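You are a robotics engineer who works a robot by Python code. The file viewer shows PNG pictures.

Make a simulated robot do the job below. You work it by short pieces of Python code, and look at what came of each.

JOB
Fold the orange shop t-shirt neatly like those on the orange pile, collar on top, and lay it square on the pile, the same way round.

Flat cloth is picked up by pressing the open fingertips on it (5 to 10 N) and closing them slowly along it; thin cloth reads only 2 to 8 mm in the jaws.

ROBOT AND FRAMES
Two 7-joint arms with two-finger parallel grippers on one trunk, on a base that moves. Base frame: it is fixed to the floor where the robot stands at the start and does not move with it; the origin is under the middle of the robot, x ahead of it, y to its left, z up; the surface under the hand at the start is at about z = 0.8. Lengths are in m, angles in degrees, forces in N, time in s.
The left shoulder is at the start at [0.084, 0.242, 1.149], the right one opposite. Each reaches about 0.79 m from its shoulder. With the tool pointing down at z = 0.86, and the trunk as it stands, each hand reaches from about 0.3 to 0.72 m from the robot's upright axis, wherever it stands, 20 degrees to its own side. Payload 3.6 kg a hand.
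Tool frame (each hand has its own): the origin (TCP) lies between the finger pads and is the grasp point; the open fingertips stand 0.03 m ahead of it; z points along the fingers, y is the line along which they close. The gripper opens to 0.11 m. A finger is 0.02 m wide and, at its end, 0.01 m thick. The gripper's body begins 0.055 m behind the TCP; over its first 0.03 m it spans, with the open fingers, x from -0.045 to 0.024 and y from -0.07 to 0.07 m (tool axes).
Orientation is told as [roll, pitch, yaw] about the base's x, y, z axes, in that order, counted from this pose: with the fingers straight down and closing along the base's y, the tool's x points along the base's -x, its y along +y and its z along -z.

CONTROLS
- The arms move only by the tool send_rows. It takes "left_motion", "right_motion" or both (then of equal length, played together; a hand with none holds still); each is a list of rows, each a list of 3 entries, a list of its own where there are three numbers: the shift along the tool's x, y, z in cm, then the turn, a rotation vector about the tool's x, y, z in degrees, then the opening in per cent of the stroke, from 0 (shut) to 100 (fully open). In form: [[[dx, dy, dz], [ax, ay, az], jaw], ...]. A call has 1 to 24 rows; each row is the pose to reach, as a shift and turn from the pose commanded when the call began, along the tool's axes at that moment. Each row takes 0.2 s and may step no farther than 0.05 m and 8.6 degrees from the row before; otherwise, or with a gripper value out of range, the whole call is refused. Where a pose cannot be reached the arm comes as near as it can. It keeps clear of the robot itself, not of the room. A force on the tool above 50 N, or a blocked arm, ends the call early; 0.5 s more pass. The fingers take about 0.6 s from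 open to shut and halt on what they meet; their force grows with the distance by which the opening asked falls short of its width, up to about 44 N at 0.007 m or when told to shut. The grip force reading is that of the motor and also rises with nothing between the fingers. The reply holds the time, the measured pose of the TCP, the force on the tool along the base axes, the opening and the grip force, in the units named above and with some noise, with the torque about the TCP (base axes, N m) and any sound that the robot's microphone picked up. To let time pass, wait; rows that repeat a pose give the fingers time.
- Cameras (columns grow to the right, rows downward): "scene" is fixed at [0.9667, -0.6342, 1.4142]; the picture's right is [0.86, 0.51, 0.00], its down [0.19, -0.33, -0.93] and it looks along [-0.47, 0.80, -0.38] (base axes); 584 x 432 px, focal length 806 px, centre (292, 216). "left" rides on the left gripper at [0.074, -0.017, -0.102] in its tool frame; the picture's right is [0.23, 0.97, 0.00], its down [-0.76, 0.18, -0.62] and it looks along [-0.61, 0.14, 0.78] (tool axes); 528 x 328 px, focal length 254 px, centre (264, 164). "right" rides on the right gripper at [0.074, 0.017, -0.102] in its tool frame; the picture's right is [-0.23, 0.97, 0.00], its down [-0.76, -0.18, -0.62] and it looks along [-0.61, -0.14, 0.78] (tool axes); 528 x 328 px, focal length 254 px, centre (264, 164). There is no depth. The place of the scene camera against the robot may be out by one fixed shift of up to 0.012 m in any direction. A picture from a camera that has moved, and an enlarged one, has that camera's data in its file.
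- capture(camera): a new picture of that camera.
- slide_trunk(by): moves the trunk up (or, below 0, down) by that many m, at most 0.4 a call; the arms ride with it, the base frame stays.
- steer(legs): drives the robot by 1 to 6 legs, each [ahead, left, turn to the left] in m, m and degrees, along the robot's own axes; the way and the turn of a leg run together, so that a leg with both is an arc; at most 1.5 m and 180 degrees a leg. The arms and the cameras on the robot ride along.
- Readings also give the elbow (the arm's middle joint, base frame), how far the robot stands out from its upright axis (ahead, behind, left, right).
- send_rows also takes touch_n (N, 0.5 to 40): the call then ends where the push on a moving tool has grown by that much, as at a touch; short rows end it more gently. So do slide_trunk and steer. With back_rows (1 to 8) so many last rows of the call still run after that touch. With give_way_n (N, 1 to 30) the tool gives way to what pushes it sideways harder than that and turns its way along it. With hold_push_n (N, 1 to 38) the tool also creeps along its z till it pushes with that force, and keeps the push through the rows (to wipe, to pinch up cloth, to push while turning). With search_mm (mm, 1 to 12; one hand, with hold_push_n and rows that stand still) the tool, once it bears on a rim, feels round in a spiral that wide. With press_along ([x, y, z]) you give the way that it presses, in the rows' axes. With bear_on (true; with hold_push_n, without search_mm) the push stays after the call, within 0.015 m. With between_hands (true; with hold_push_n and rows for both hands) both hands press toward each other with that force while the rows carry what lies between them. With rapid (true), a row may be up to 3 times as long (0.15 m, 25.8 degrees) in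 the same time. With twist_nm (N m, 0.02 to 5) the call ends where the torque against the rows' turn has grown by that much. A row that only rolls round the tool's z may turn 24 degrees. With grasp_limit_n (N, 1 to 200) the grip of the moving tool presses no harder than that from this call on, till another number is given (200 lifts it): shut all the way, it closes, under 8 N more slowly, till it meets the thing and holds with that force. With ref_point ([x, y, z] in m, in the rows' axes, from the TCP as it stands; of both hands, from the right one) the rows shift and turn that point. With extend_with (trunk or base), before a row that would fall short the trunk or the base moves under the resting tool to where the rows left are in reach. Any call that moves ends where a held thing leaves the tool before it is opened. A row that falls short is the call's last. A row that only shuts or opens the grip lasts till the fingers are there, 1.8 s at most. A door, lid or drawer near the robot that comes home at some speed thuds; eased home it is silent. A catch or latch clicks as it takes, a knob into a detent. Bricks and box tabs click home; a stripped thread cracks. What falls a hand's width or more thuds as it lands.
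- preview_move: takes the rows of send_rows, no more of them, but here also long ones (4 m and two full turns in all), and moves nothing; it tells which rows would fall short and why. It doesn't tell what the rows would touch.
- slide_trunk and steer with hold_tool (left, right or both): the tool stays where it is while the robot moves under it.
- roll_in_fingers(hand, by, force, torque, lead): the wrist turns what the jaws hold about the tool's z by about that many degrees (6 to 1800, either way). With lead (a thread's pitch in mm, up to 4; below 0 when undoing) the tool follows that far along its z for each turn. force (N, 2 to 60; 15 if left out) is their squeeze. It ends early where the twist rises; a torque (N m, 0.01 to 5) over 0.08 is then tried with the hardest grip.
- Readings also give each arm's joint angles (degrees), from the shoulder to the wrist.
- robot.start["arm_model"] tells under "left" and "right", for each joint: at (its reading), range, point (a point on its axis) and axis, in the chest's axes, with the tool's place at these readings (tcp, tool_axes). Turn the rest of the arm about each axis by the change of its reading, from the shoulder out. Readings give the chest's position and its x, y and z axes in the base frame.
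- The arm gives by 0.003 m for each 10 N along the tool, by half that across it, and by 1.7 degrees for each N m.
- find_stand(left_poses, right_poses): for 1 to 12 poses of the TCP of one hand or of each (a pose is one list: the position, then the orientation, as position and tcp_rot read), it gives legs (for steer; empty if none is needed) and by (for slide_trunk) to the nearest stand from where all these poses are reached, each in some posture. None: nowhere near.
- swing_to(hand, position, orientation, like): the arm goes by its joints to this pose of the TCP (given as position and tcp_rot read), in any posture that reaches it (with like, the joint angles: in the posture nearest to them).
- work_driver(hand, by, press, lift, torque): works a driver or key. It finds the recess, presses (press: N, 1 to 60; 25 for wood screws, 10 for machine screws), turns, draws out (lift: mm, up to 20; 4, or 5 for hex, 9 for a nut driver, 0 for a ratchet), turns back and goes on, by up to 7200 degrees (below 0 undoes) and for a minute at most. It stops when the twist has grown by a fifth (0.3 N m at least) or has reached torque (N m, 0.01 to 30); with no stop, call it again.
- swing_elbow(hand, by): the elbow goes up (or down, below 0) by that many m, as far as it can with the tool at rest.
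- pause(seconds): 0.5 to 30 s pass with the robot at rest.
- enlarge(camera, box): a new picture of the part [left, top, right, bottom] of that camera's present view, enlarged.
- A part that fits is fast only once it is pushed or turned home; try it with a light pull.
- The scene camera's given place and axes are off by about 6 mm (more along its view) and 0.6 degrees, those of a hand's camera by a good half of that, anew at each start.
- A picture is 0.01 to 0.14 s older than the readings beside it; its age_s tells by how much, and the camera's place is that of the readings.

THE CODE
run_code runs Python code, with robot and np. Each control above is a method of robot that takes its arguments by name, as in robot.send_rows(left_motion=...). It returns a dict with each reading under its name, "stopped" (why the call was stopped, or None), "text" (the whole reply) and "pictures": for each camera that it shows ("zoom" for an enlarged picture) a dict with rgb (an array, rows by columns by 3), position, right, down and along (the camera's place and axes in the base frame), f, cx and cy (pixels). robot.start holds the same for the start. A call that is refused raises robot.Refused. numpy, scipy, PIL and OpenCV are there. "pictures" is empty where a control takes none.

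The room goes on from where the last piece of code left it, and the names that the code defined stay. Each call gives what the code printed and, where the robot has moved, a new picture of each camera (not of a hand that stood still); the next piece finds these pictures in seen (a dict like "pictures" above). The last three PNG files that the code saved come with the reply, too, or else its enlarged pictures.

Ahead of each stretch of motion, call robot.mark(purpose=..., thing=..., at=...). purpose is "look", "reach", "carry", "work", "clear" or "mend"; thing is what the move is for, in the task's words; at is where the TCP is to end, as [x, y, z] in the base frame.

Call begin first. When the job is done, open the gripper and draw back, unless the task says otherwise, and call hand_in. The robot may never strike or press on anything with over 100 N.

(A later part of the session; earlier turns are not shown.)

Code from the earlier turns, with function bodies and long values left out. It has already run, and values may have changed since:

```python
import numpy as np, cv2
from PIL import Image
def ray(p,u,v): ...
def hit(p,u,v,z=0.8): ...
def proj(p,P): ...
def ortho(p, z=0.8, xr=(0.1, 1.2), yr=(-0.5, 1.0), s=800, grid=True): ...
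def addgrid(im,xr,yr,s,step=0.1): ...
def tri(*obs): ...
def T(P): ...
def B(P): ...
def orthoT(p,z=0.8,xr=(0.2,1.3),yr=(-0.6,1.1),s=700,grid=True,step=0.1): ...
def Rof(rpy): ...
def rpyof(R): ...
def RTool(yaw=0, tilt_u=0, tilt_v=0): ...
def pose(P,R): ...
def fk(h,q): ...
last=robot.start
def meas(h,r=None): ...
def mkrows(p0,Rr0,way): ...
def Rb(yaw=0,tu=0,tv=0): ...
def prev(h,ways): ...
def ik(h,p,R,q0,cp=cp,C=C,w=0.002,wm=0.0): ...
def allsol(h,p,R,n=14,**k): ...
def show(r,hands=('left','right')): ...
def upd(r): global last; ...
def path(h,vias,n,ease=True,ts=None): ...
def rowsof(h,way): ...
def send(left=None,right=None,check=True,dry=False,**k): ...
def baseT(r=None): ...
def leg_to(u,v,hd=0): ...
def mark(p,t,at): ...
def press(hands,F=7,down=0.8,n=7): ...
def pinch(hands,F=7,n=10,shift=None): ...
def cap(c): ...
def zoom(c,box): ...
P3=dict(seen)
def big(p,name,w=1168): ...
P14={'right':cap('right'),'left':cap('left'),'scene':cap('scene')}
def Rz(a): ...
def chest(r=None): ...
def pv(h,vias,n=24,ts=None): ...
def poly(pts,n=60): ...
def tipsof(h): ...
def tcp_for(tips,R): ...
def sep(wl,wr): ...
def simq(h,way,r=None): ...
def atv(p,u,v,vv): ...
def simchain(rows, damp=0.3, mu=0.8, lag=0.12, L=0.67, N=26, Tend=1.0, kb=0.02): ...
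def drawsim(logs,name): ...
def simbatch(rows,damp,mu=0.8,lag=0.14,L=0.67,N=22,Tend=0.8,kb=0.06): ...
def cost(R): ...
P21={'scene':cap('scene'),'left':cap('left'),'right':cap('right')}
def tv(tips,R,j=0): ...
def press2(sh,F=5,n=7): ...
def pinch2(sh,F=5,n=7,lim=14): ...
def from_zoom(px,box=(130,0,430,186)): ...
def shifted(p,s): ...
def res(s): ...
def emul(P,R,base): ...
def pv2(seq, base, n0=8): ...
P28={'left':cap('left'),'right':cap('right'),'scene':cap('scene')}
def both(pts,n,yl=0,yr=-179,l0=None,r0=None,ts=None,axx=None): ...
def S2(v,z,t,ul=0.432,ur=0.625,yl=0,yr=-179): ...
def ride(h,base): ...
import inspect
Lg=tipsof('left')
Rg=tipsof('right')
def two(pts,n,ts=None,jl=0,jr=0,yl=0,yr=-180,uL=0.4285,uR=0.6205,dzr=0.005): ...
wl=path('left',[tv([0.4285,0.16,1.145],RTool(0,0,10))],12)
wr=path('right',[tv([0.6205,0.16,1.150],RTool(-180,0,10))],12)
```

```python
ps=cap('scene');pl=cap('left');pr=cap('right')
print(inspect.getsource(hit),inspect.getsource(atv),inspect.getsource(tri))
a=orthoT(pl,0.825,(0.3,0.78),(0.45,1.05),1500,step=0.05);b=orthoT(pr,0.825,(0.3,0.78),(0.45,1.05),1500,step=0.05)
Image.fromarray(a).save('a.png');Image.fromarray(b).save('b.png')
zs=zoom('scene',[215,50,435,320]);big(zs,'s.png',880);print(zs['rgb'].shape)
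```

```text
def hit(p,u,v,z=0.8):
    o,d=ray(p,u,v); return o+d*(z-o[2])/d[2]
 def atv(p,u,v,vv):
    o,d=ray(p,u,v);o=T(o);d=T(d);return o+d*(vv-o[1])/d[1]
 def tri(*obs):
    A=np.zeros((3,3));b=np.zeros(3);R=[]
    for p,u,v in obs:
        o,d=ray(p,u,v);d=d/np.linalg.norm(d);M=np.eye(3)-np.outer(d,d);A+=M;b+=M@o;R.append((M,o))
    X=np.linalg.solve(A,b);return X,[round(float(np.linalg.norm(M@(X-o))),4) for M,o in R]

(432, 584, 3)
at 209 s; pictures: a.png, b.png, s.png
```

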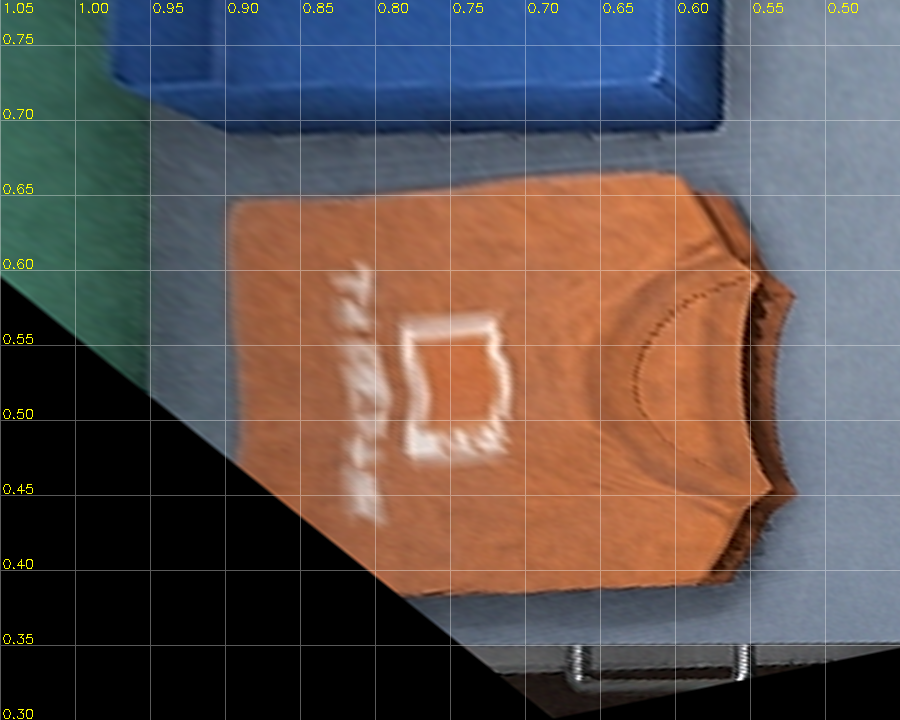

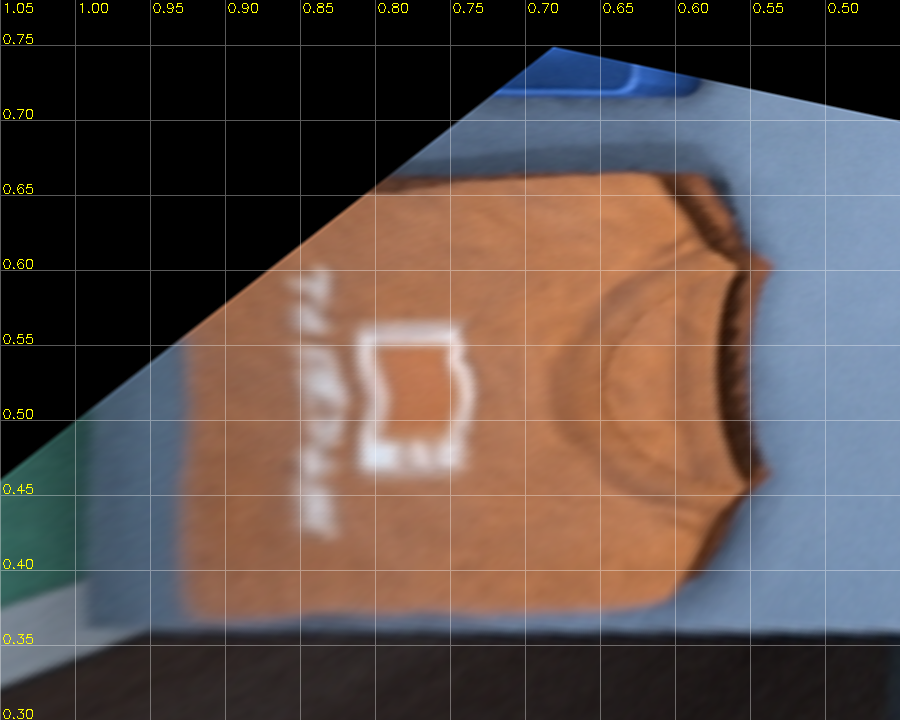

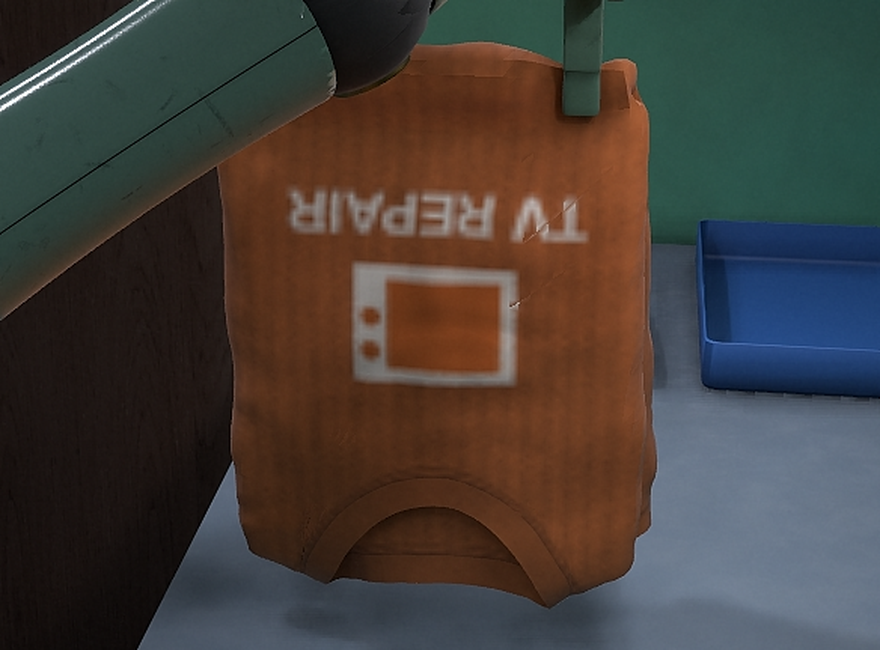

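```python
def orthoV(p,v,ur,zr,s=1800,step=0.05):
    us=ur[0]+np.arange(int((ur[1]-ur[0])*s))/s; zs_=zr[1]-np.arange(int((zr[1]-zr[0])*s))/s
    Z,U=np.meshgrid(zs_,us,indexing='ij')
    uv,w=proj(p,B(np.stack([U,np.full_like(U,v),Z],-1)))
    im=cv2.remap(p['rgb'],(uv[...,0]-0.5).astype(np.float32),(uv[...,1]-0.5).astype(np.float32),cv2.INTER_CUBIC)
    for u in np.arange(np.ceil(ur[0]/step)*step,ur[1],step):
        x=int((u-ur[0])*s);cv2.line(im,(x,0),(x,im.shape[0]),(255,255,255),1);cv2.putText(im,'%.2f'%u,(x+2,12),0,0.4,(255,255,0),1)
    for z in np.arange(np.ceil(zr[0]/step)*step,zr[1],step):
        y=int((zr[1]-z)*s);cv2.line(im,(0,y),(im.shape[1],y),(255,255,255),1);cv2.putText(im,'%.2f'%z,(2,y-2),0,0.4,(255,255,0),1)
    return im
Image.fromarray(orthoV(ps,0.145,(0.36,0.72),(0.78,1.22))).save('a.png')
# left camera: bottom of the halves
big(zoom('left',[170,0,340,130]),'l.png',1000)
print(T(pl['position']),T(pr['position']),T(ps['position']))
```

```text
[0.3543 0.1216 1.2721] [0.6937 0.12   1.2769] [ 0.6554 -0.9524  1.4142]
at 209 s; pictures: a.png, l.png
```

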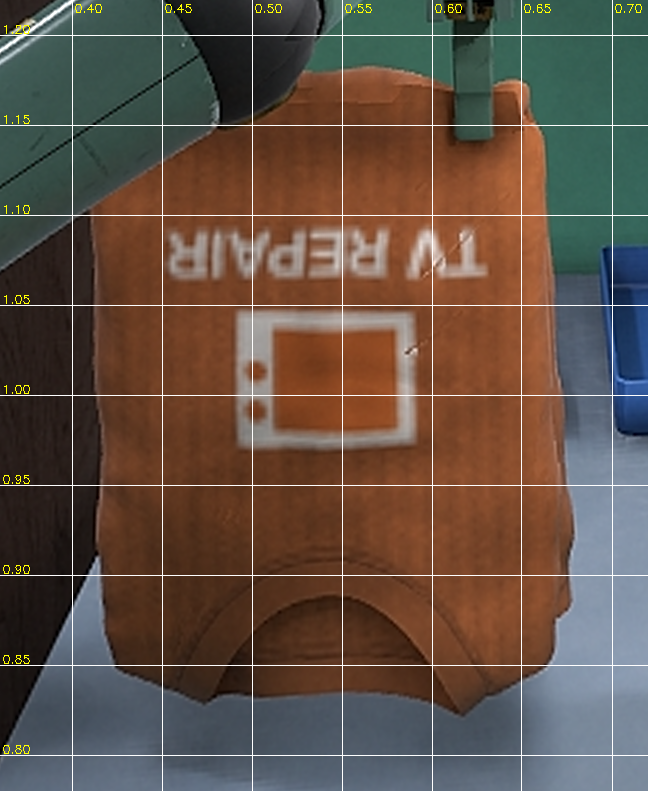

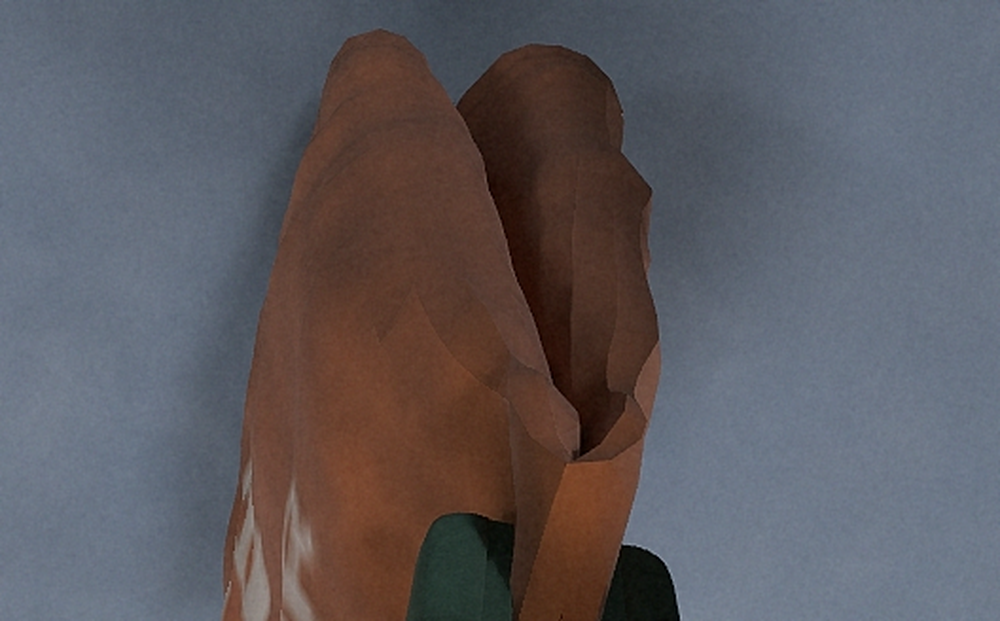

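```python
LAY=[(0.50,1.145,10),(0.56,1.108,6),(0.615,1.083,3),(0.69,1.035,-2),(0.748,0.985,-6),(0.795,0.935,-9),(0.832,0.885,-11),(0.850,0.85,-12),(0.875,0.85,-5),(0.875,0.92,0)]
def seqof(L,dz=0,uL=0.425,uR=0.617): return [([uL,v,z-dz],RTool(0,0,t),[uR,v,z+0.005-dz],RTool(-180,0,t)) for v,z,t in L]
import re,time
def short(t):
    if 'every row is in reach' in t and 'fall short' not in t: return 'OK'
    return ' | '.join(m[0]+':'+m[1]+' '+m[2][:28] for m in re.findall(r'(left|right) hand would fall short: row ([\d, ]+)\(row \d+: ([^;]*)',t))
t0=time.time()
for base in [(0.11,0.50,55),(0.11,0.45,55),(0.11,0.42,60),(0.11,0.38,60),(0.11,0.38,70),(0.11,0.34,70),(0.11,0.42,45),(0.08,0.45,45)]:
    print(base,short(pv2(seqof(LAY),base,8)))
print(time.time()-t0)
```

```text
(0.11, 0.5, 55) left:1, 2, 3, 4, 5, 6, 7, 8, 9, 10  joint 5 at its end (1 is at  | right:8, 9  joint 1, 6 at its end (1 is 
(0.11, 0.45, 55) left:1, 2, 3, 4, 5, 6, 7, 8, 9  joint 5 at its end (1 is at 
(0.11, 0.42, 60) left:1, 2, 3, 4, 5, 6, 7, 8, 9  joint 5 at its end (1 is at  | right:8  joint 1, 6 at its end (1 is 
(0.11, 0.38, 60) left:2, 3, 4, 5, 6, 7, 8, 9  joint 5 at its end (1 is at  | right:15, 16  the arm is stretched
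(0.11, 0.38, 70) left:2, 3, 4, 5, 6, 7, 8, 9, 10, 11, 14, 15, 16, 17  joint 5 at its end (1 is at  | right:8, 9  joint 1, 6 at its end (1 is 
(0.11, 0.34, 70) left:3, 5, 7, 8, 9, 10, 13, 14, 15, 16, 17  joint 5 at its end (1 is at  | right:8, 15, 16  joint 1, 6 at its end (1 is 
(0.11, 0.42, 45) left:1, 2, 3, 4, 5, 6, 7, 8  joint 5 at its end (1 is at  | right:14, 15, 16, 17  the arm is stretched
(0.08, 0.45, 45) left:1, 2, 3, 4, 5, 6, 7, 8, 9  joint 5 at its end (1 is at  | right:14, 15, 16, 17  the arm is stretched
3.7184431552886963
at 209 s; pictures: scene
```

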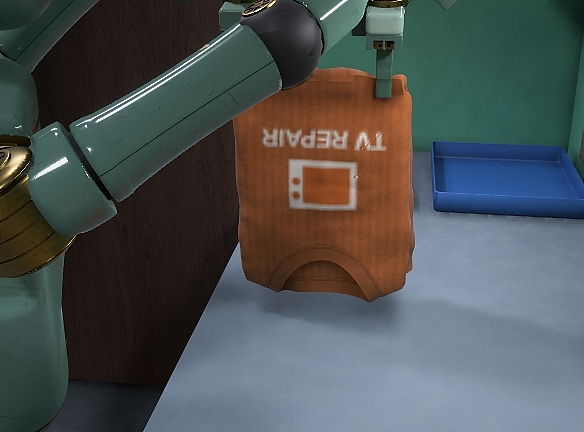

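```python
for dz in (0.04,0.08,0.12):
  for base in [(0.11,0.50,55),(0.11,0.46,55),(0.11,0.46,48),(0.11,0.50,45),(0.11,0.43,60)]:
    print(dz,base,short(pv2(seqof(LAY,dz),base,8)))
b0=baseT()
for dv in (0.34,):
    base=(b0[0],b0[1]+dv,b0[2]);print(base,short(pv2(seqof(LAY),base,2)))
```

```text
0.04 (0.11, 0.5, 55) left:2, 3, 4, 6, 7, 8, 9, 10  joint 5 at its end (1 is at 
0.04 (0.11, 0.46, 55) left:7, 8, 9  joint 2, 5 at its end (1 is 
0.04 (0.11, 0.46, 48) left:7, 8, 9  joint 2, 5 at its end (1 is 
0.04 (0.11, 0.5, 45) left:2, 3, 4, 7, 8, 9  joint 5 at its end (1 is at 
0.04 (0.11, 0.43, 60) left:7, 8, 9, 10  joint 2, 5 at its end (1 is 
0.08 (0.11, 0.5, 55) left:6, 7, 8, 9, 10  joint 2, 5 at its end (1 is 
0.08 (0.11, 0.46, 55) left:7, 8, 9, 10  joint 2, 5 at its end (1 is 
0.08 (0.11, 0.46, 48) left:7, 8, 9  joint 2, 5 at its end (1 is  | right:15, 16  the arm is stretched
0.08 (0.11, 0.5, 45) left:7, 8, 9  joint 2, 5 at its end (1 is 
0.08 (0.11, 0.43, 60) left:7, 8, 9, 10  joint 2, 5 at its end (1 is 
0.12 (0.11, 0.5, 55) left:6, 7, 8, 9, 10  joint 2 at its end (1 is at 
0.12 (0.11, 0.46, 55) left:7, 8, 9, 10  joint 2 at its end (1 is at 
0.12 (0.11, 0.46, 48) left:7, 8, 9  joint 2 at its end (1 is at  | right:15, 16  the arm is stretched
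0.12 (0.11, 0.5, 45) left:7, 8, 9  joint 2 at its end (1 is at 
0.12 (0.11, 0.43, 60) left:7, 8, 9, 10  joint 2 at its end (1 is at 
(np.float64(0.07075824538367205), np.float64(0.20214558146281983), np.float64(34.5)) left:9, 10  the arm is stretched | right:3, 4, 5, 6, 7, 8, 9, 10, 11  the arm is stretched
at 209 s; pictures: scene
```

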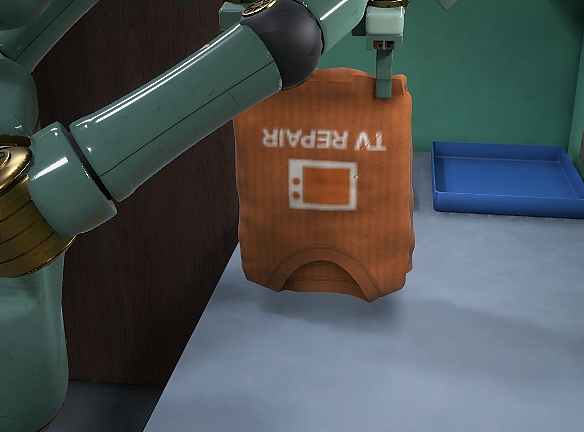

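```python
def LAYt(t0):
    ts=np.interp(np.arange(8),[0,7],[t0,-12])
    return [(v,z,float(t)) for (v,z,_),t in zip(LAY[:8],ts)]+LAY[8:]
ok=[];t0=time.time()
for dz in (0.03,0.06):
 for t_ in (-10,5):
  for u in (0.06,0.09,0.12):
   for v in (0.40,0.44,0.48):
    for hd in (45,55,65):
        s=short(pv2(seqof(LAYt(t_),dz),(u,v,hd),6))
        if s=='OK' or len(s)<45: print(dz,t_,u,v,hd,s)
        if s=='OK': ok.append((dz,t_,u,v,hd))
print(time.time()-t0)
```

```text
0.03 -10 0.09 0.44 55 left:1, 2, 6  joint 5 at its end (1 is at 
0.03 -10 0.09 0.48 45 left:2  joint 5 at its end (1 is at 
0.03 -10 0.12 0.44 55 left:1, 2, 3  joint 5 at its end (1 is at 
0.03 -10 0.12 0.48 45 left:1, 2  joint 5 at its end (1 is at 
0.03 5 0.09 0.4 45 right:12, 13, 14, 15  the arm is stretched
0.03 5 0.09 0.44 55 left:5, 6, 7  joint 2, 5 at its end (1 is 
0.06 -10 0.06 0.44 45 right:12, 13, 14, 15  the arm is stretched
0.06 -10 0.09 0.4 55 right:12, 13, 14, 15  the arm is stretched
0.06 -10 0.09 0.44 45 right:12, 13, 14, 15  the arm is stretched
0.06 -10 0.09 0.44 55 left:6  joint 2, 5 at its end (1 is 
0.06 -10 0.09 0.48 45 right:13, 14  the arm is stretched
0.06 -10 0.12 0.4 55 right:13, 14, 15  the arm is stretched
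0.06 -10 0.12 0.44 45 right:12, 13, 14, 15  the arm is stretched
0.06 -10 0.12 0.44 55 OK
0.06 -10 0.12 0.48 45 OK
0.06 5 0.09 0.4 45 right:12, 13, 14, 15  the arm is stretched
0.06 5 0.09 0.44 55 left:5, 6, 7  joint 2, 5 at its end (1 is 
0.06 5 0.12 0.4 45 right:12, 13, 14, 15  the arm is stretched
0.06 5 0.12 0.4 65 left:6, 7, 8  joint 2, 5 at its end (1 is 
0.06 5 0.12 0.44 45 right:13, 14, 15  the arm is stretched
0.06 5 0.12 0.44 55 left:6, 7  joint 2, 5 at its end (1 is 
0.06 5 0.12 0.48 45 left:6  joint 2, 5 at its end (1 is 
0.06 5 0.12 0.48 55 left:5, 6, 7  joint 2, 5 at its end (1 is 
39.19271421432495
at 209 s; pictures: scene
```

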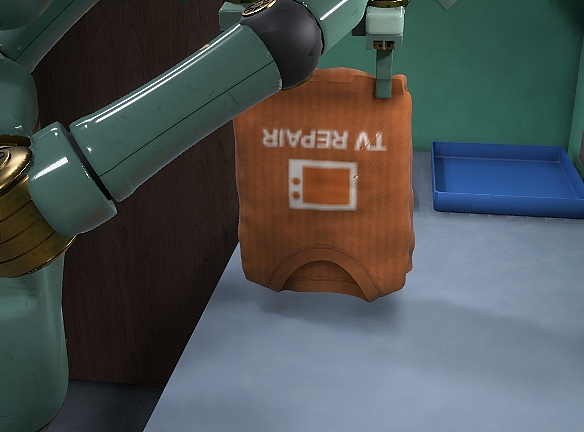

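```python
def pv3(seq,uL=0.425,uR=0.617):
    # seq: (v,z,tilt,base,dz)
    out={}
    for h,u,y,dzr in (('left',uL,0,0),('right',uR,-180,0.005)):
        w=[]
        for v,z,t,base,dz in seq:
            R=RTool(y,0,t);p,Rr=emul(tcp_for([u,v,z+dzr-dz],R),R,base);w.append((B(p),Rr,0))
        out[h]=w
    return robot.preview_move(left_motion=rowsof('left',out['left']),right_motion=rowsof('right',out['right']))['text']
b0=baseT()
for du in (0,0.02,0.035):
 for t2 in (10,16,22):
  for Bst in [(0.11,0.48,55),(0.12,0.48,50)]:
    A=np.array([b0[0],b0[1]+0.34,b0[2]]);A[0]+=du;Bs=np.array(Bst)
    seq=[(0.50,1.145,10,A,0),(0.53,1.126,10+(t2-10)*.3,A,0),(0.56,1.108,10+(t2-10)*.6,A,0),(0.615,1.083,t2,A,0)]
    seq+=[(0.615,1.083,t2,A+(Bs-A)*f,0) for f in (0.2,0.4,0.6,0.8,1)]
    seq+=[(v,z,float(t),Bs,0) for (v,z,_),t in zip(LAY[3:8],np.linspace(t2,-12,6)[1:])]+[(v,z,t,Bs,0) for v,z,t in LAY[8:]]
    print(du,t2,Bst,short(pv3(seq)))
```

```text
0 10 (0.11, 0.48, 55) left:9  joint 2, 5 at its end (1 is  | right:3, 4, 5  the arm is stretched
0 10 (0.12, 0.48, 50) right:3, 4, 5  the arm is stretched
0 16 (0.11, 0.48, 55) left:9  joint 2 at its end (1 is at  | right:4  the arm is stretched
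0 16 (0.12, 0.48, 50) right:4  the arm is stretched
0 22 (0.11, 0.48, 55) left:9, 10  joint 2 at its end (1 is at  | right:4  the arm is stretched
0 22 (0.12, 0.48, 50) left:9  joint 2 at its end (1 is at  | right:4  the arm is stretched
0.02 10 (0.11, 0.48, 55) left:9  joint 2 at its end (1 is at  | right:4  the arm is stretched
0.02 10 (0.12, 0.48, 50) right:4  the arm is stretched
0.02 16 (0.11, 0.48, 55) left:9  joint 2 at its end (1 is at  | right:4  the arm is stretched
0.02 16 (0.12, 0.48, 50) right:4  the arm is stretched
0.02 22 (0.11, 0.48, 55) left:9, 10  joint 2 at its end (1 is at 
0.02 22 (0.12, 0.48, 50) left:9  joint 2, 5 at its end (1 is 
0.035 10 (0.11, 0.48, 55) left:1, 9  joint 5 at its end (1 is at  | right:4  the arm is stretched
0.035 10 (0.12, 0.48, 50) left:1  joint 5 at its end (1 is at  | right:4  the arm is stretched
0.035 16 (0.11, 0.48, 55) left:1, 9  joint 5 at its end (1 is at  | right:4  the arm is stretched
0.035 16 (0.12, 0.48, 50) left:1  joint 5 at its end (1 is at  | right:4  the arm is stretched
0.035 22 (0.11, 0.48, 55) left:1, 9, 10  joint 5 at its end (1 is at 
0.035 22 (0.12, 0.48, 50) left:1, 9  joint 5 at its end (1 is at
at 209 s; pictures: scene
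```

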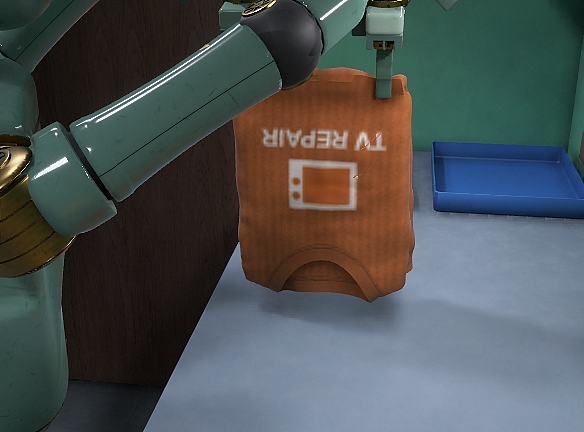

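```python
st=robot.start['pictures']
print(list(st.keys()),robot.start.get('stands out'))
im=np.vstack([st['left']['rgb'],st['right']['rgb']]);big(im,'a.png',1056)
big(st['scene'],'s.png')
for Bst in [(0.12,0.42,45),(0.12,0.44,45),(0.12,0.46,45),(0.11,0.44,48),(0.11,0.42,50),(0.10,0.44,50),(0.12,0.46,42)]:
  for dz in (0.05,0.08):
    A=np.array([b0[0],b0[1]+0.34,b0[2]]);Bs=np.array(Bst)
    seq=[(0.50,1.145,10,A,dz)]+[(0.50,1.145,10,A+(Bs-A)*f,dz) for f in (0.2,0.4,0.6,0.8,1)]
    L=LAYt(5)
    seq+=[(v,z,t,Bs,dz) for v,z,t in L[1:5]]+[(v,z,t,Bs,-0.02) for v,z,t in L[4:]]
    print(Bst,dz,short(pv3(seq)))
```

```text
['scene', 'right', 'left'] [0.47, 0.27, 0.54, 0.35]
(0.12, 0.42, 45) 0.05 right:13, 14, 15, 16  the arm is stretched
(0.12, 0.42, 45) 0.08 right:13, 14, 15, 16  the arm is stretched
(0.12, 0.44, 45) 0.05 left:6  joint 2, 5 at its end (1 is  | right:14, 15, 16  the arm is stretched
(0.12, 0.44, 45) 0.08 left:6  joint 2 at its end (1 is at  | right:14, 15, 16  the arm is stretched
(0.12, 0.46, 45) 0.05 left:6  joint 2, 5 at its end (1 is 
(0.12, 0.46, 45) 0.08 left:6  joint 2 at its end (1 is at 
(0.11, 0.44, 48) 0.05 left:6  joint 2, 5 at its end (1 is  | right:14, 15  the arm is stretched
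(0.11, 0.44, 48) 0.08 left:6  joint 2 at its end (1 is at  | right:14, 15  the arm is stretched
(0.11, 0.42, 50) 0.05 left:6  joint 2, 5 at its end (1 is  | right:14, 15, 16  the arm is stretched
(0.11, 0.42, 50) 0.08 left:6  joint 2 at its end (1 is at  | right:14, 15, 16  the arm is stretched
(0.1, 0.44, 50) 0.05 left:6, 7  joint 2, 5 at its end (1 is  | right:14, 15  the arm is stretched
(0.1, 0.44, 50) 0.08 left:6, 7  joint 2 at its end (1 is at  | right:14, 15  the arm is stretched
(0.12, 0.46, 42) 0.05 left:6  joint 2, 5 at its end (1 is  | right:14, 15  the arm is stretched
(0.12, 0.46, 42) 0.08 left:6  joint 2 at its end (1 is at  | right:14, 15  the arm is stretched
at 209 s; pictures: scene, a.png, s.png
```

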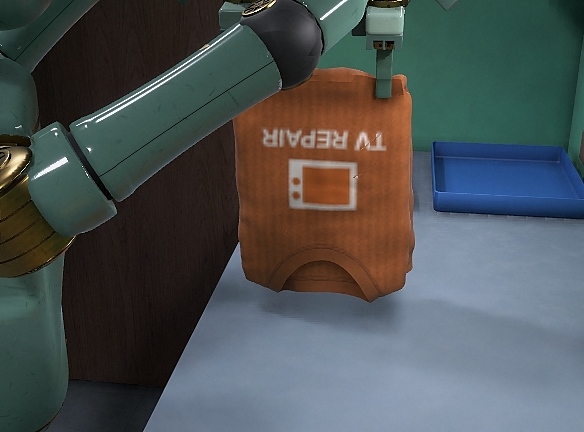

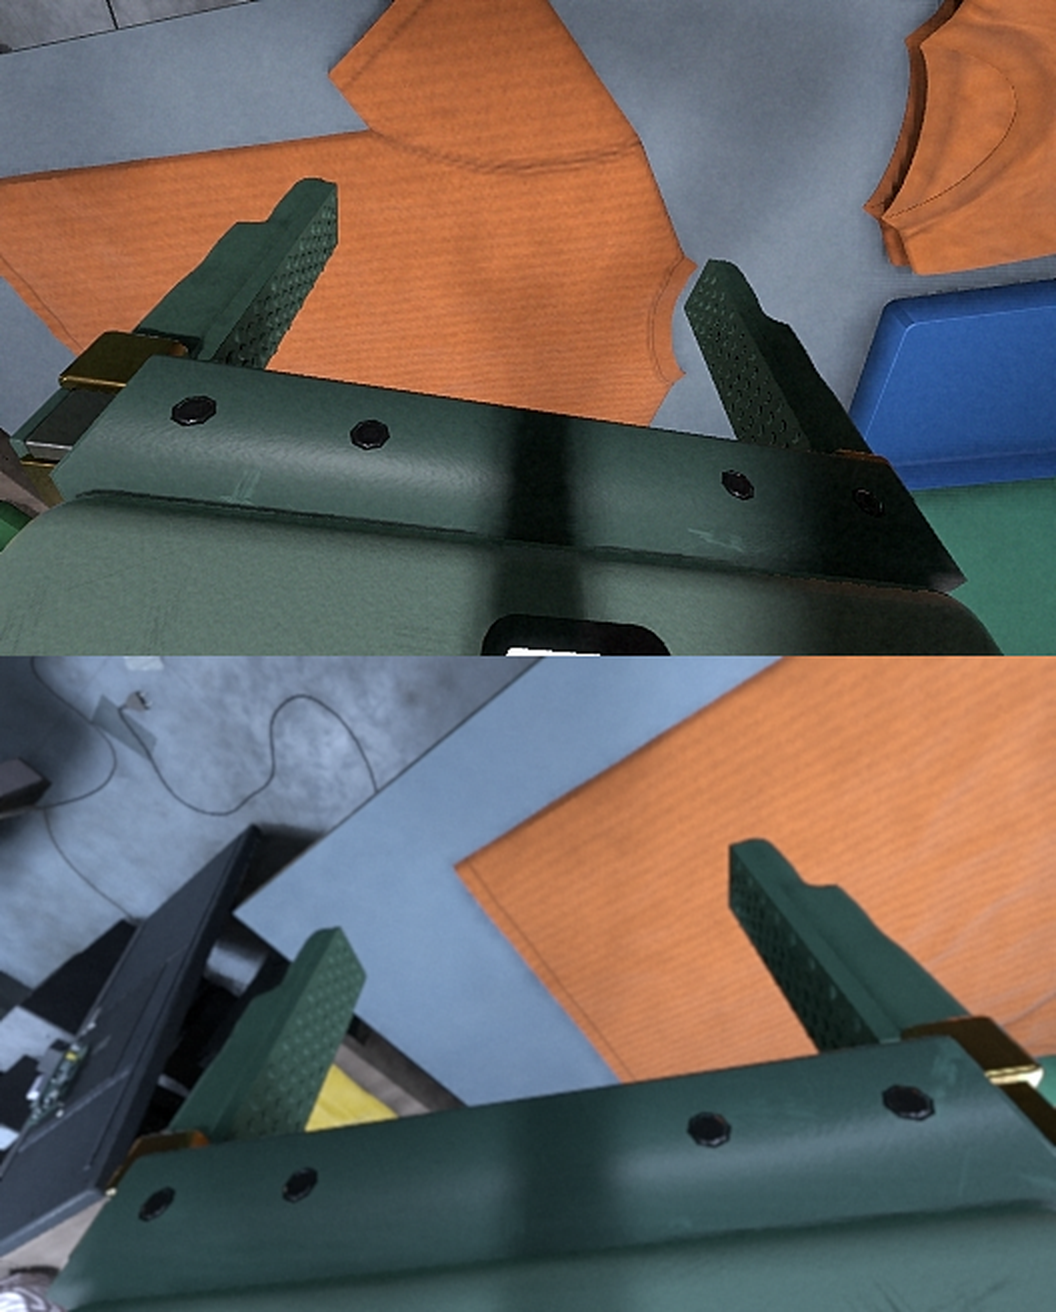

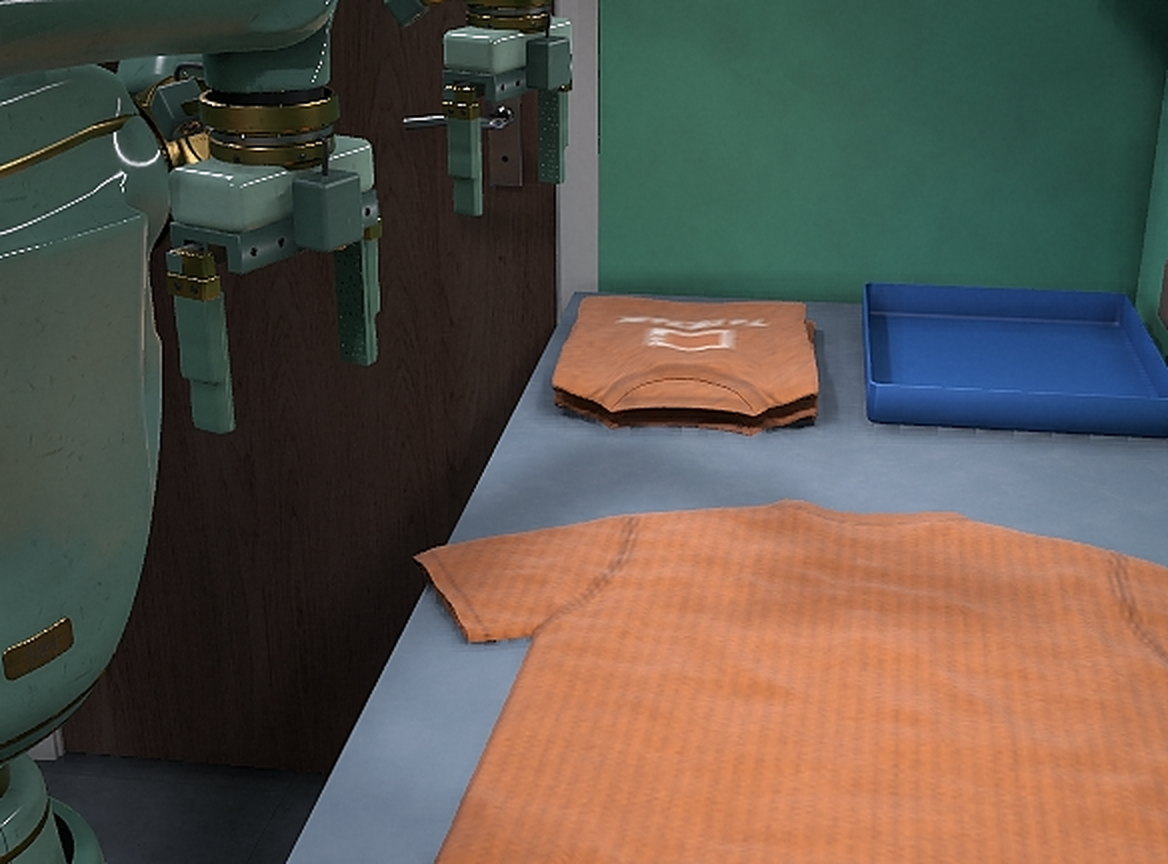

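```python
found=[]
def scan(name,o,d=0):
    if isinstance(o,dict):
        if 'rgb' in o and 'position' in o: found.append((name,o));return
        if d<3:
            for k_,v_ in list(o.items()): scan(name+'/'+str(k_),v_,d+1)
    elif isinstance(o,(list,tuple)) and d<2 and len(o)<50:
        for i,v_ in enumerate(o): scan(name+'/'+str(i),v_,d+1)
for n_,o in list(globals().items()):
    if not n_.startswith('_') and n_ not in('found',): scan(n_,o)
seenp=set()
for n_,o in found:
    key=tuple(np.round(o['position'],3))
    if key in seenp: continue
    seenp.add(key);print(n_,np.round(T(o['position']),3),np.round(T(o['along']),2))
```

```text
seen/scene [ 0.655 -0.952  1.414] [-0.13  0.92 -0.38]
seen/right [0.694 0.12  1.277] [-0.61  0.28 -0.75]
seen/left [0.354 0.122 1.272] [ 0.6   0.27 -0.75]
P0/right [ 0.314 -0.125  1.239] [ 0.5  -0.36 -0.79]
P0/left [0.345 0.268 1.24 ] [ 0.61 -0.1  -0.79]
p [0.368 0.293 1.59 ] [ 0.79 -0.6  -0.11]
P1/right [ 0.28  -0.048  1.24 ] [ 0.6  -0.14 -0.79]
P1/left [0.383 0.299 1.073] [ 0.14 -0.61 -0.78]
P2/right [ 0.49  -0.201  0.953] [-0.14 -0.61 -0.78]
P2/left [0.383 0.289 0.952] [ 0.14 -0.61 -0.78]
P3/right [ 0.367 -0.202  0.96 ] [-0.15 -0.6  -0.78]
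P3/left [0.249 0.287 0.973] [ 0.14 -0.61 -0.78]
P4/right [ 0.514 -0.206  0.939] [-0.42 -0.61 -0.67]
P4/left [0.55 0.28 0.96] [ 0.14 -0.6  -0.78]
P5/right [ 0.552 -0.206  0.942] [-0.14 -0.61 -0.78]
P5/left [0.631 0.272 0.948] [ 0.14 -0.61 -0.78]
P6/left [0.623 0.393 1.123] [ 0.14 -0.6  -0.78]
P7/right [ 0.537 -0.056  1.112] [-0.14 -0.61 -0.78]
P8/right [ 0.375 -0.059  1.112] [-0.14 -0.61 -0.78]
P8/left [0.328 0.289 1.002] [ 0.14 -0.61 -0.78]
zl [0.56  0.229 1.035] [ 0.21 -0.61 -0.76]
P9/left [0.358 0.409 1.022] [ 0.14 -0.61 -0.78]
P10/left [0.316 0.345 0.975] [ 0.4  -0.61 -0.69]
P10/right [ 0.582 -0.091  1.002] [-0.14 -0.61 -0.78]
zb [ 0.477 -0.18   1.018] [-0.14  0.69 -0.71]
P11/left [0.337 0.345 1.076] [ 0.3  -0.61 -0.73]
P11/right [ 0.517 -0.176  1.047] [-0.14 -0.61 -0.78]
P12/right [ 0.607 -0.099  0.99 ] [-0.14 -0.61 -0.78]
P13/right [ 0.558 -0.024  1.081] [ 0.02 -0.63 -0.78]
P13/left [0.313 0.353 1.267] [ 0.67 -0.61 -0.42]
P14/right [ 0.547 -0.261  1.08 ] [-0.14  0.29 -0.95]
P14/left [0.338 0.263 1.445] [ 0.79 -0.61 -0.11]
P16/right [ 0.327 -0.027  1.004] [ 0.17  0.71 -0.69]
zb2 [ 0.507 -0.151  1.209] [-0.14  0.69 -0.71]
P18/right [ 0.418 -0.046  1.191] [ 0.22  0.72 -0.66]
zb3 [0.46  0.001 1.197] [ 0.22  0.71 -0.66]
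P19/right [ 0.395 -0.218  1.591] [ 0.61 -0.6  -0.52]
P20/left [0.291 0.297 1.125] [ 0.31 -0.61 -0.73]
P20/right [ 0.346 -0.218  1.069] [ 0.02 -0.61 -0.79]
P21/left [0.266 0.295 1.115] [ 0.21 -0.61 -0.77]
P21/right [ 0.337 -0.22   1.056] [-0.07 -0.61 -0.79]
P22/left [0.59  0.277 0.954] [-0.01 -0.6  -0.8 ]
P22/right [ 0.579 -0.228  0.912] [-0.59 -0.61 -0.53]
P23/left [0.783 0.268 1.   ] [ 0.03 -0.61 -0.79]
P23/right [ 0.752 -0.239  0.99 ] [-0.36 -0.61 -0.71]
P24/left [0.8   0.251 0.947] [ 0.17 -0.61 -0.78]
P24/right [ 0.775 -0.259  0.95 ] [-0.14 -0.6  -0.78]
P25/left [0.479 0.263 0.925] [ 0.63 -0.61 -0.48]
P25/right [ 0.509 -0.241  0.944] [ 0.26 -0.61 -0.75]
P26/left [0.467 0.263 1.   ] [ 0.49 -0.6  -0.62]
P26/right [ 0.517 -0.245  1.01 ] [ 0.03 -0.6  -0.8 ]
zz [ 0.645 -0.952  1.414] [-0.13  0.92 -0.38]
P28/left [ 0.337 -0.334  0.988] [ 0.61  0.21 -0.76]
P28/right [ 0.693 -0.342  0.99 ] [-0.61  0.19 -0.76]
P29/right [ 0.703 -0.169  1.149] [-0.61  0.17 -0.77]
P29/left [ 0.35  -0.158  1.145] [ 0.61  0.18 -0.77]
P30/left [0.368 0.129 1.144] [ 0.61  0.18 -0.77]
P30/right [0.721 0.119 1.148] [-0.61  0.17 -0.77]
P31/left [0.375 0.358 0.961] [ 0.6  -0.24 -0.76]
P31/right [0.728 0.345 0.966] [-0.61 -0.25 -0.75]
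P32/left [0.378 0.366 1.027] [ 0.61 -0.09 -0.79]
P32/right [0.731 0.355 1.031] [-0.61 -0.1  -0.79]
P33/left [ 0.36  -0.006  1.002] [ 0.61  0.27 -0.74]
P33/right [ 0.696 -0.024  1.005] [-0.6   0.33 -0.73]
at 209 s; pictures: none, as the robot has not moved
```

```python
im=np.vstack([np.hstack([P3['left']['rgb'],P21['left']['rgb']]),np.hstack([P14['left']['rgb'],P28['right']['rgb']])]);big(im,'a.png',1500)
big(zoom('left',[380,0,528,60]),'l.png',1000)
big(zoom('right',[330,110,528,230]),'r.png',1000)
```

```text
at 209 s; pictures: a.png, l.png, r.png
```

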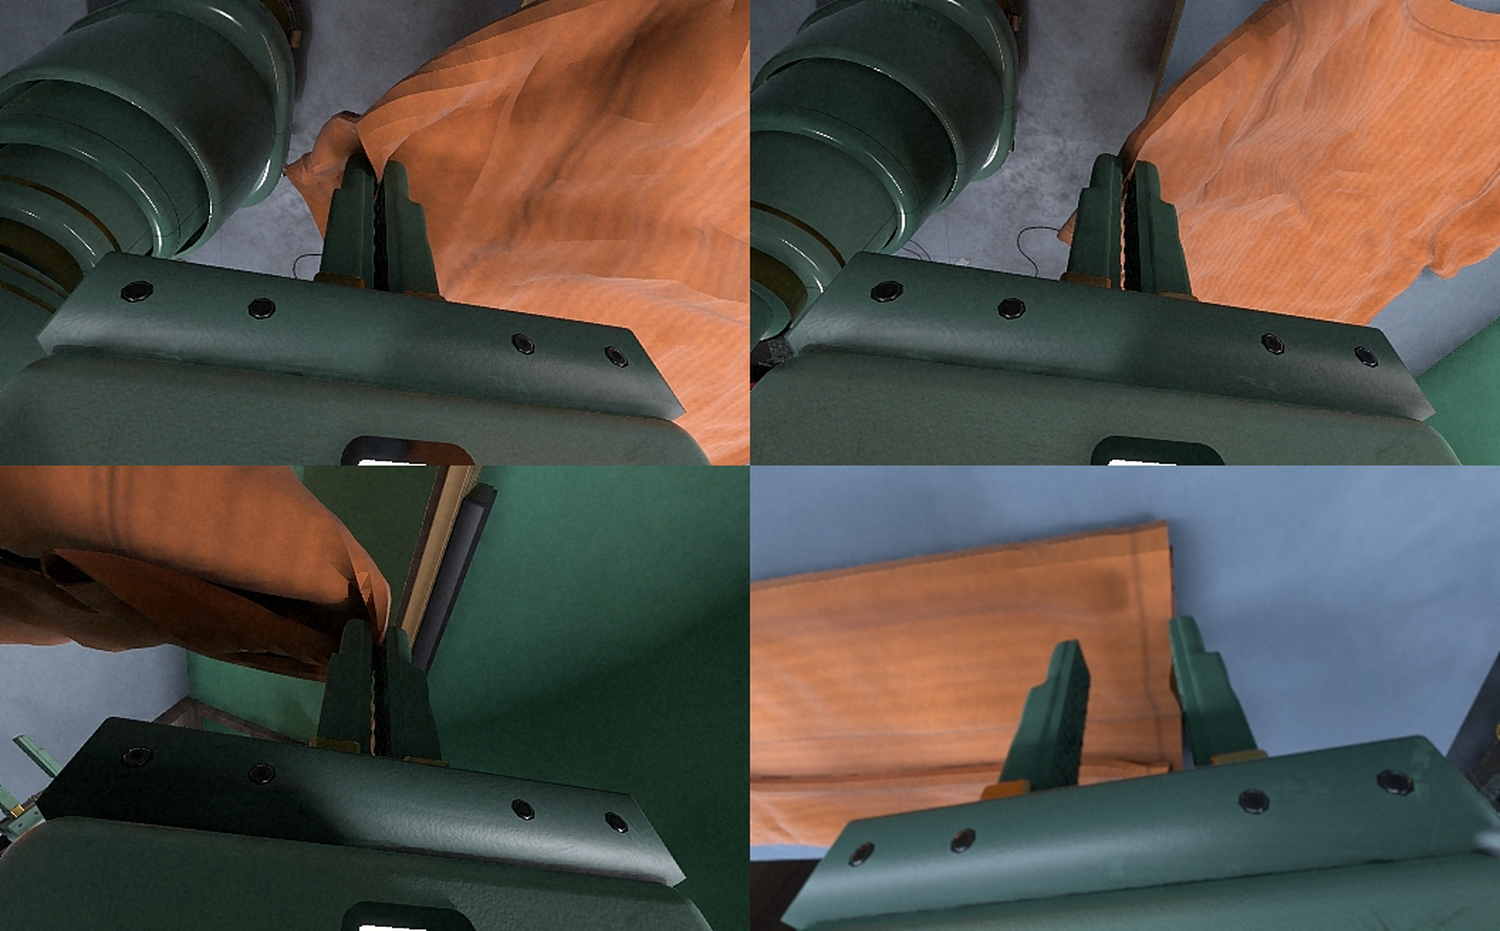

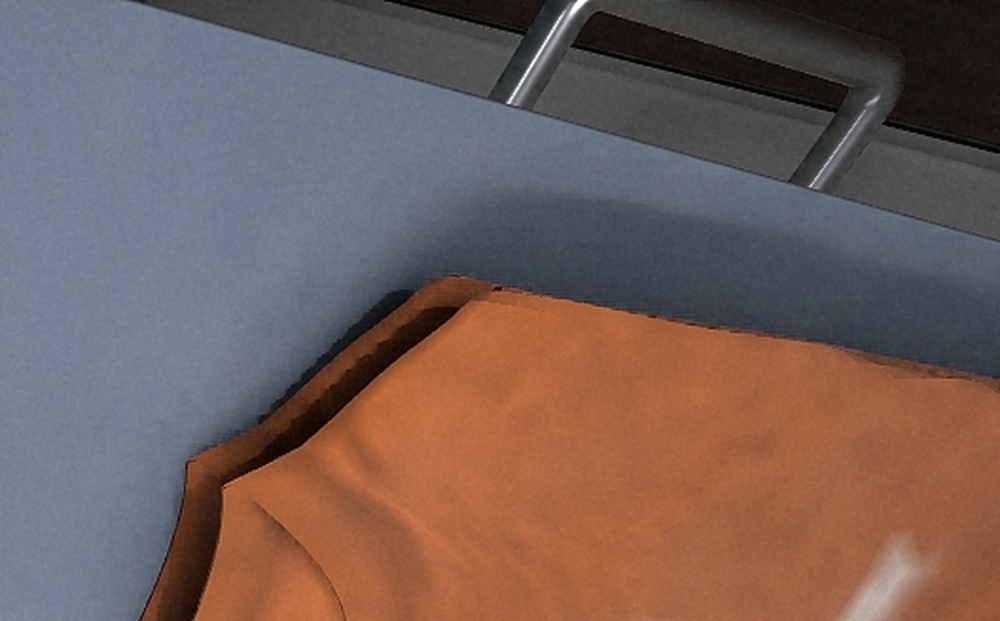

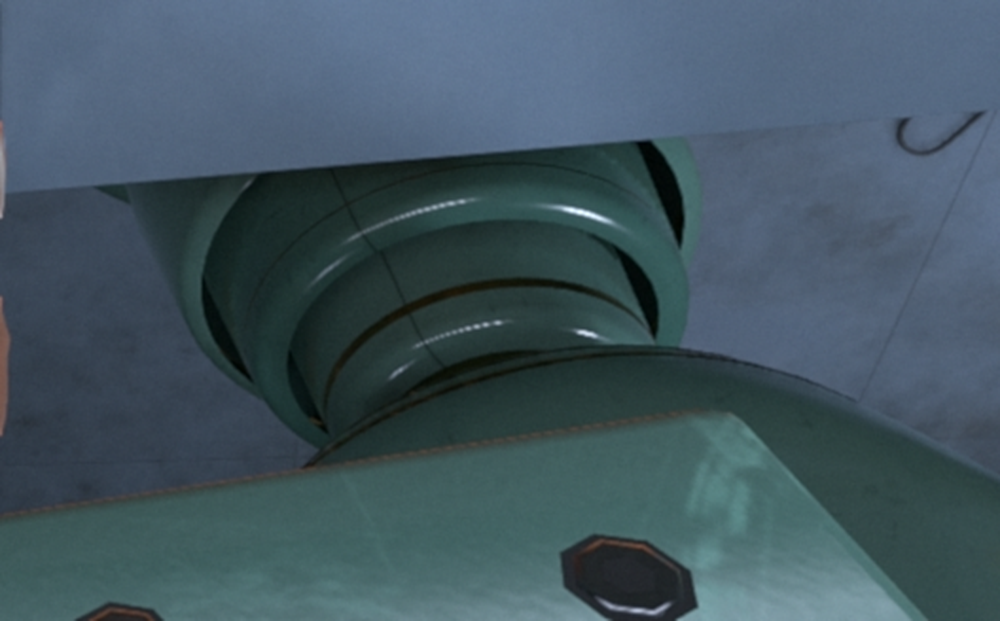

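```python
for px in [(67,300),(68,350),(66,385),(55,415)]:
    print(px,np.round(atv(ps,*px,-0.10),3))
for Ast,Bst in [((0.09,0.36,42),(0.10,0.50,57)),((0.09,0.34,45),(0.10,0.50,55)),((0.09,0.34,45),(0.10,0.48,60)),((0.08,0.36,45),(0.09,0.52,55)),((0.08,0.36,45),(0.08,0.52,58))]:
  for dz in (0.0,0.04):
    A0=np.array([b0[0],b0[1]+0.34,b0[2]]);A=np.array(Ast);Bs=np.array(Bst)
    seq=[(0.50,1.145,10,A0,dz)]+[(0.50,1.145,10,A0+(A-A0)*f,dz) for f in (0.25,0.5,0.75,1)]
    L=LAYt(5)
    seq+=[(v,z,t,A,dz) for v,z,t in L[1:4]]+[(*L[3],A+(Bs-A)*f,dz) for f in (0.33,0.66,1)]+[(v,z,t,Bs,dz) for v,z,t in L[4:]]
    print(Ast,Bst,dz,short(pv3(seq)))
```

```text
(67, 300) [ 0.244 -0.1    0.929]
(68, 350) [ 0.237 -0.1    0.855]
(66, 385) [ 0.228 -0.1    0.8  ]
(55, 415) [ 0.207 -0.1    0.75 ]
(0.09, 0.36, 42) (0.1, 0.5, 57) 0.0 left:2, 3, 4, 5  joint 5 at its end (1 is at 
(0.09, 0.36, 42) (0.1, 0.5, 57) 0.04 OK
(0.09, 0.34, 45) (0.1, 0.5, 55) 0.0 left:3, 4, 5  joint 5 at its end (1 is at 
(0.09, 0.34, 45) (0.1, 0.5, 55) 0.04 OK
(0.09, 0.34, 45) (0.1, 0.48, 60) 0.0 left:3, 4, 5  joint 5 at its end (1 is at 
(0.09, 0.34, 45) (0.1, 0.48, 60) 0.04 OK
(0.08, 0.36, 45) (0.09, 0.52, 55) 0.0 left:3, 4, 5  joint 5 at its end (1 is at 
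(0.08, 0.36, 45) (0.09, 0.52, 55) 0.04 OK
(0.08, 0.36, 45) (0.08, 0.52, 58) 0.0 left:2, 3, 4, 5  joint 5 at its end (1 is at 
(0.08, 0.36, 45) (0.08, 0.52, 58) 0.04 OK
at 209 s; pictures: scene
```

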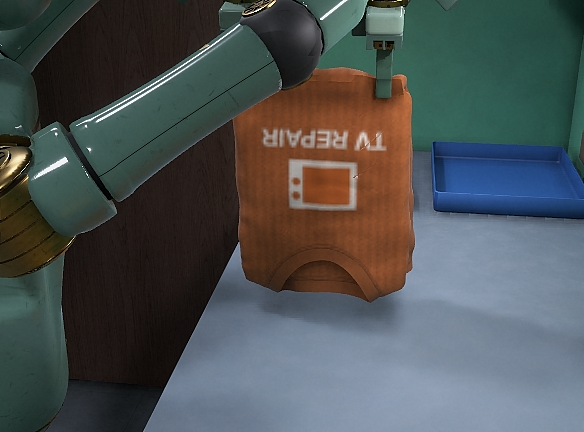

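```python
def simel(seq,h='left'):
    q=np.array(last[h+'_joint angles']);out=[]
    u,y,dzr=(0.425,0,0) if h=='left' else (0.617,-180,0.005)
    for v,z,t,base,dz in seq:
        R=RTool(y,0,t);p,Rr=emul(tcp_for([u,v,z+dzr-dz],R),R,base)
        q,e,er,el=ik(h,B(p),Rr,q,w=0.01,wm=0.01,**chest(None))
        rel=Rz(-b0[2])@(T(el)-np.array([b0[0],b0[1],0]));E=Rz(base[2])@rel+np.array([base[0],base[1],dz])
        out.append(np.r_[v,np.round(q),round(e,3),np.round(E,3)])
    return np.array(out)
def mkseq(Ast,Bst,dz,dzB=None):
    dzB=dz if dzB is None else dzB
    A0=np.array([b0[0],b0[1]+0.34,b0[2]]);A=np.array(Ast);Bs=np.array(Bst)
    seq=[(0.50,1.145,10,A0,dz)]+[(0.50,1.145,10,A0+(A-A0)*f,dz) for f in (0.25,0.5,0.75,1)]
    L=LAYt(5)
    return seq+[(v,z,t,A,dz) for v,z,t in L[1:4]]+[(*L[3],A+(Bs-A)*f,dz+(dzB-dz)*f) for f in (0.33,0.66,1)]+[(v,z,t,Bs,dzB) for v,z,t in L[4:]]
np.set_printoptions(suppress=True,linewidth=160)
print(simel(mkseq((0.09,0.34,45),(0.10,0.48,60),0.04)))
for Bst in [(0.10,0.50,55),(0.10,0.46,62),(0.11,0.44,62),(0.11,0.43,66),(0.11,0.41,70),(0.09,0.45,68)]:
    s=mkseq((0.09,0.34,45),Bst,0.04);print(Bst,short(pv3(s)),simel(s)[-3:,-3:].tolist())
```

```text
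[[   0.5    136.      14.     -97.      92.     157.    -121.      83.       0.       0.195    0.636    1.34 ]
 [   0.5    136.       7.     -94.      90.     158.    -121.      86.       0.       0.204    0.648    1.343]
 [   0.5    136.       0.     -91.      88.     159.    -121.      88.       0.       0.213    0.658    1.343]
 [   0.5    136.      -7.     -88.      85.     160.    -122.      91.       0.       0.221    0.666    1.342]
 [   0.5    137.     -14.     -85.      81.     160.    -122.      93.       0.       0.227    0.672    1.341]
 [   0.56   125.      -2.     -85.      89.     152.    -118.      88.       0.       0.213    0.745    1.296]
 [   0.615  120.       5.     -86.      91.     147.    -117.      81.       0.       0.194    0.785    1.268]
 [   0.69   111.      14.     -86.      90.     140.    -116.      70.       0.       0.166    0.824    1.221]
 [   0.69   112.       3.     -86.      87.     140.    -114.      73.       0.       0.173    0.839    1.227]
 [   0.69   113.      -7.     -86.      84.     140.    -113.      74.       0.       0.18     0.851    1.231]
 [   0.69   115.     -18.     -85.      80.     140.    -111.      75.       0.       0.184    0.859    1.236]
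 [   0.748  105.     -12.     -87.      80.     133.    -110.      67.       0.       0.165    0.892    1.19 ]
 [   0.795   97.      -7.     -87.      76.     126.    -108.      58.       0.       0.149    0.909    1.146]
 [   0.832   90.      -6.     -87.      69.     121.    -106.      48.       0.       0.139    0.911    1.108]
 [   0.85    85.      -6.     -85.      62.     117.    -105.      40.       0.       0.136    0.905    1.084]
 [   0.875   87.      -6.     -87.      63.     112.    -105.      41.       0.       0.137    0.907    1.09 ]
 [   0.875   96.      -5.     -87.      69.     119.    -111.      50.       0.       0.139    0.917    1.138]]
(0.1, 0.5, 55) OK [[0.141, 0.949, 1.081], [0.142, 0.951, 1.089], [0.148, 0.958, 1.141]]
(0.1, 0.46, 62) OK [[0.137, 0.874, 1.088], [0.137, 0.876, 1.093], [0.136, 0.887, 1.138]]
(0.11, 0.44, 62) OK [[0.138, 0.862, 1.087], [0.138, 0.863, 1.092], [0.136, 0.876, 1.137]]
(0.11, 0.43, 66) OK [[0.147, 0.822, 1.095], [0.146, 0.824, 1.099], [0.138, 0.841, 1.139]]
(0.11, 0.41, 70) left:15, 16, 17  joint 2 at its end (1 is at  [[0.146, 0.78, 1.109], [0.147, 0.78, 1.111], [0.148, 0.785, 1.151]]
(0.09, 0.45, 68) left:11, 12, 15, 16, 17  joint 2 at its end (1 is at  [[0.139, 0.818, 1.106], [0.139, 0.818, 1.108], [0.14, 0.825, 1.146]]
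at 209 s; pictures: scene
```

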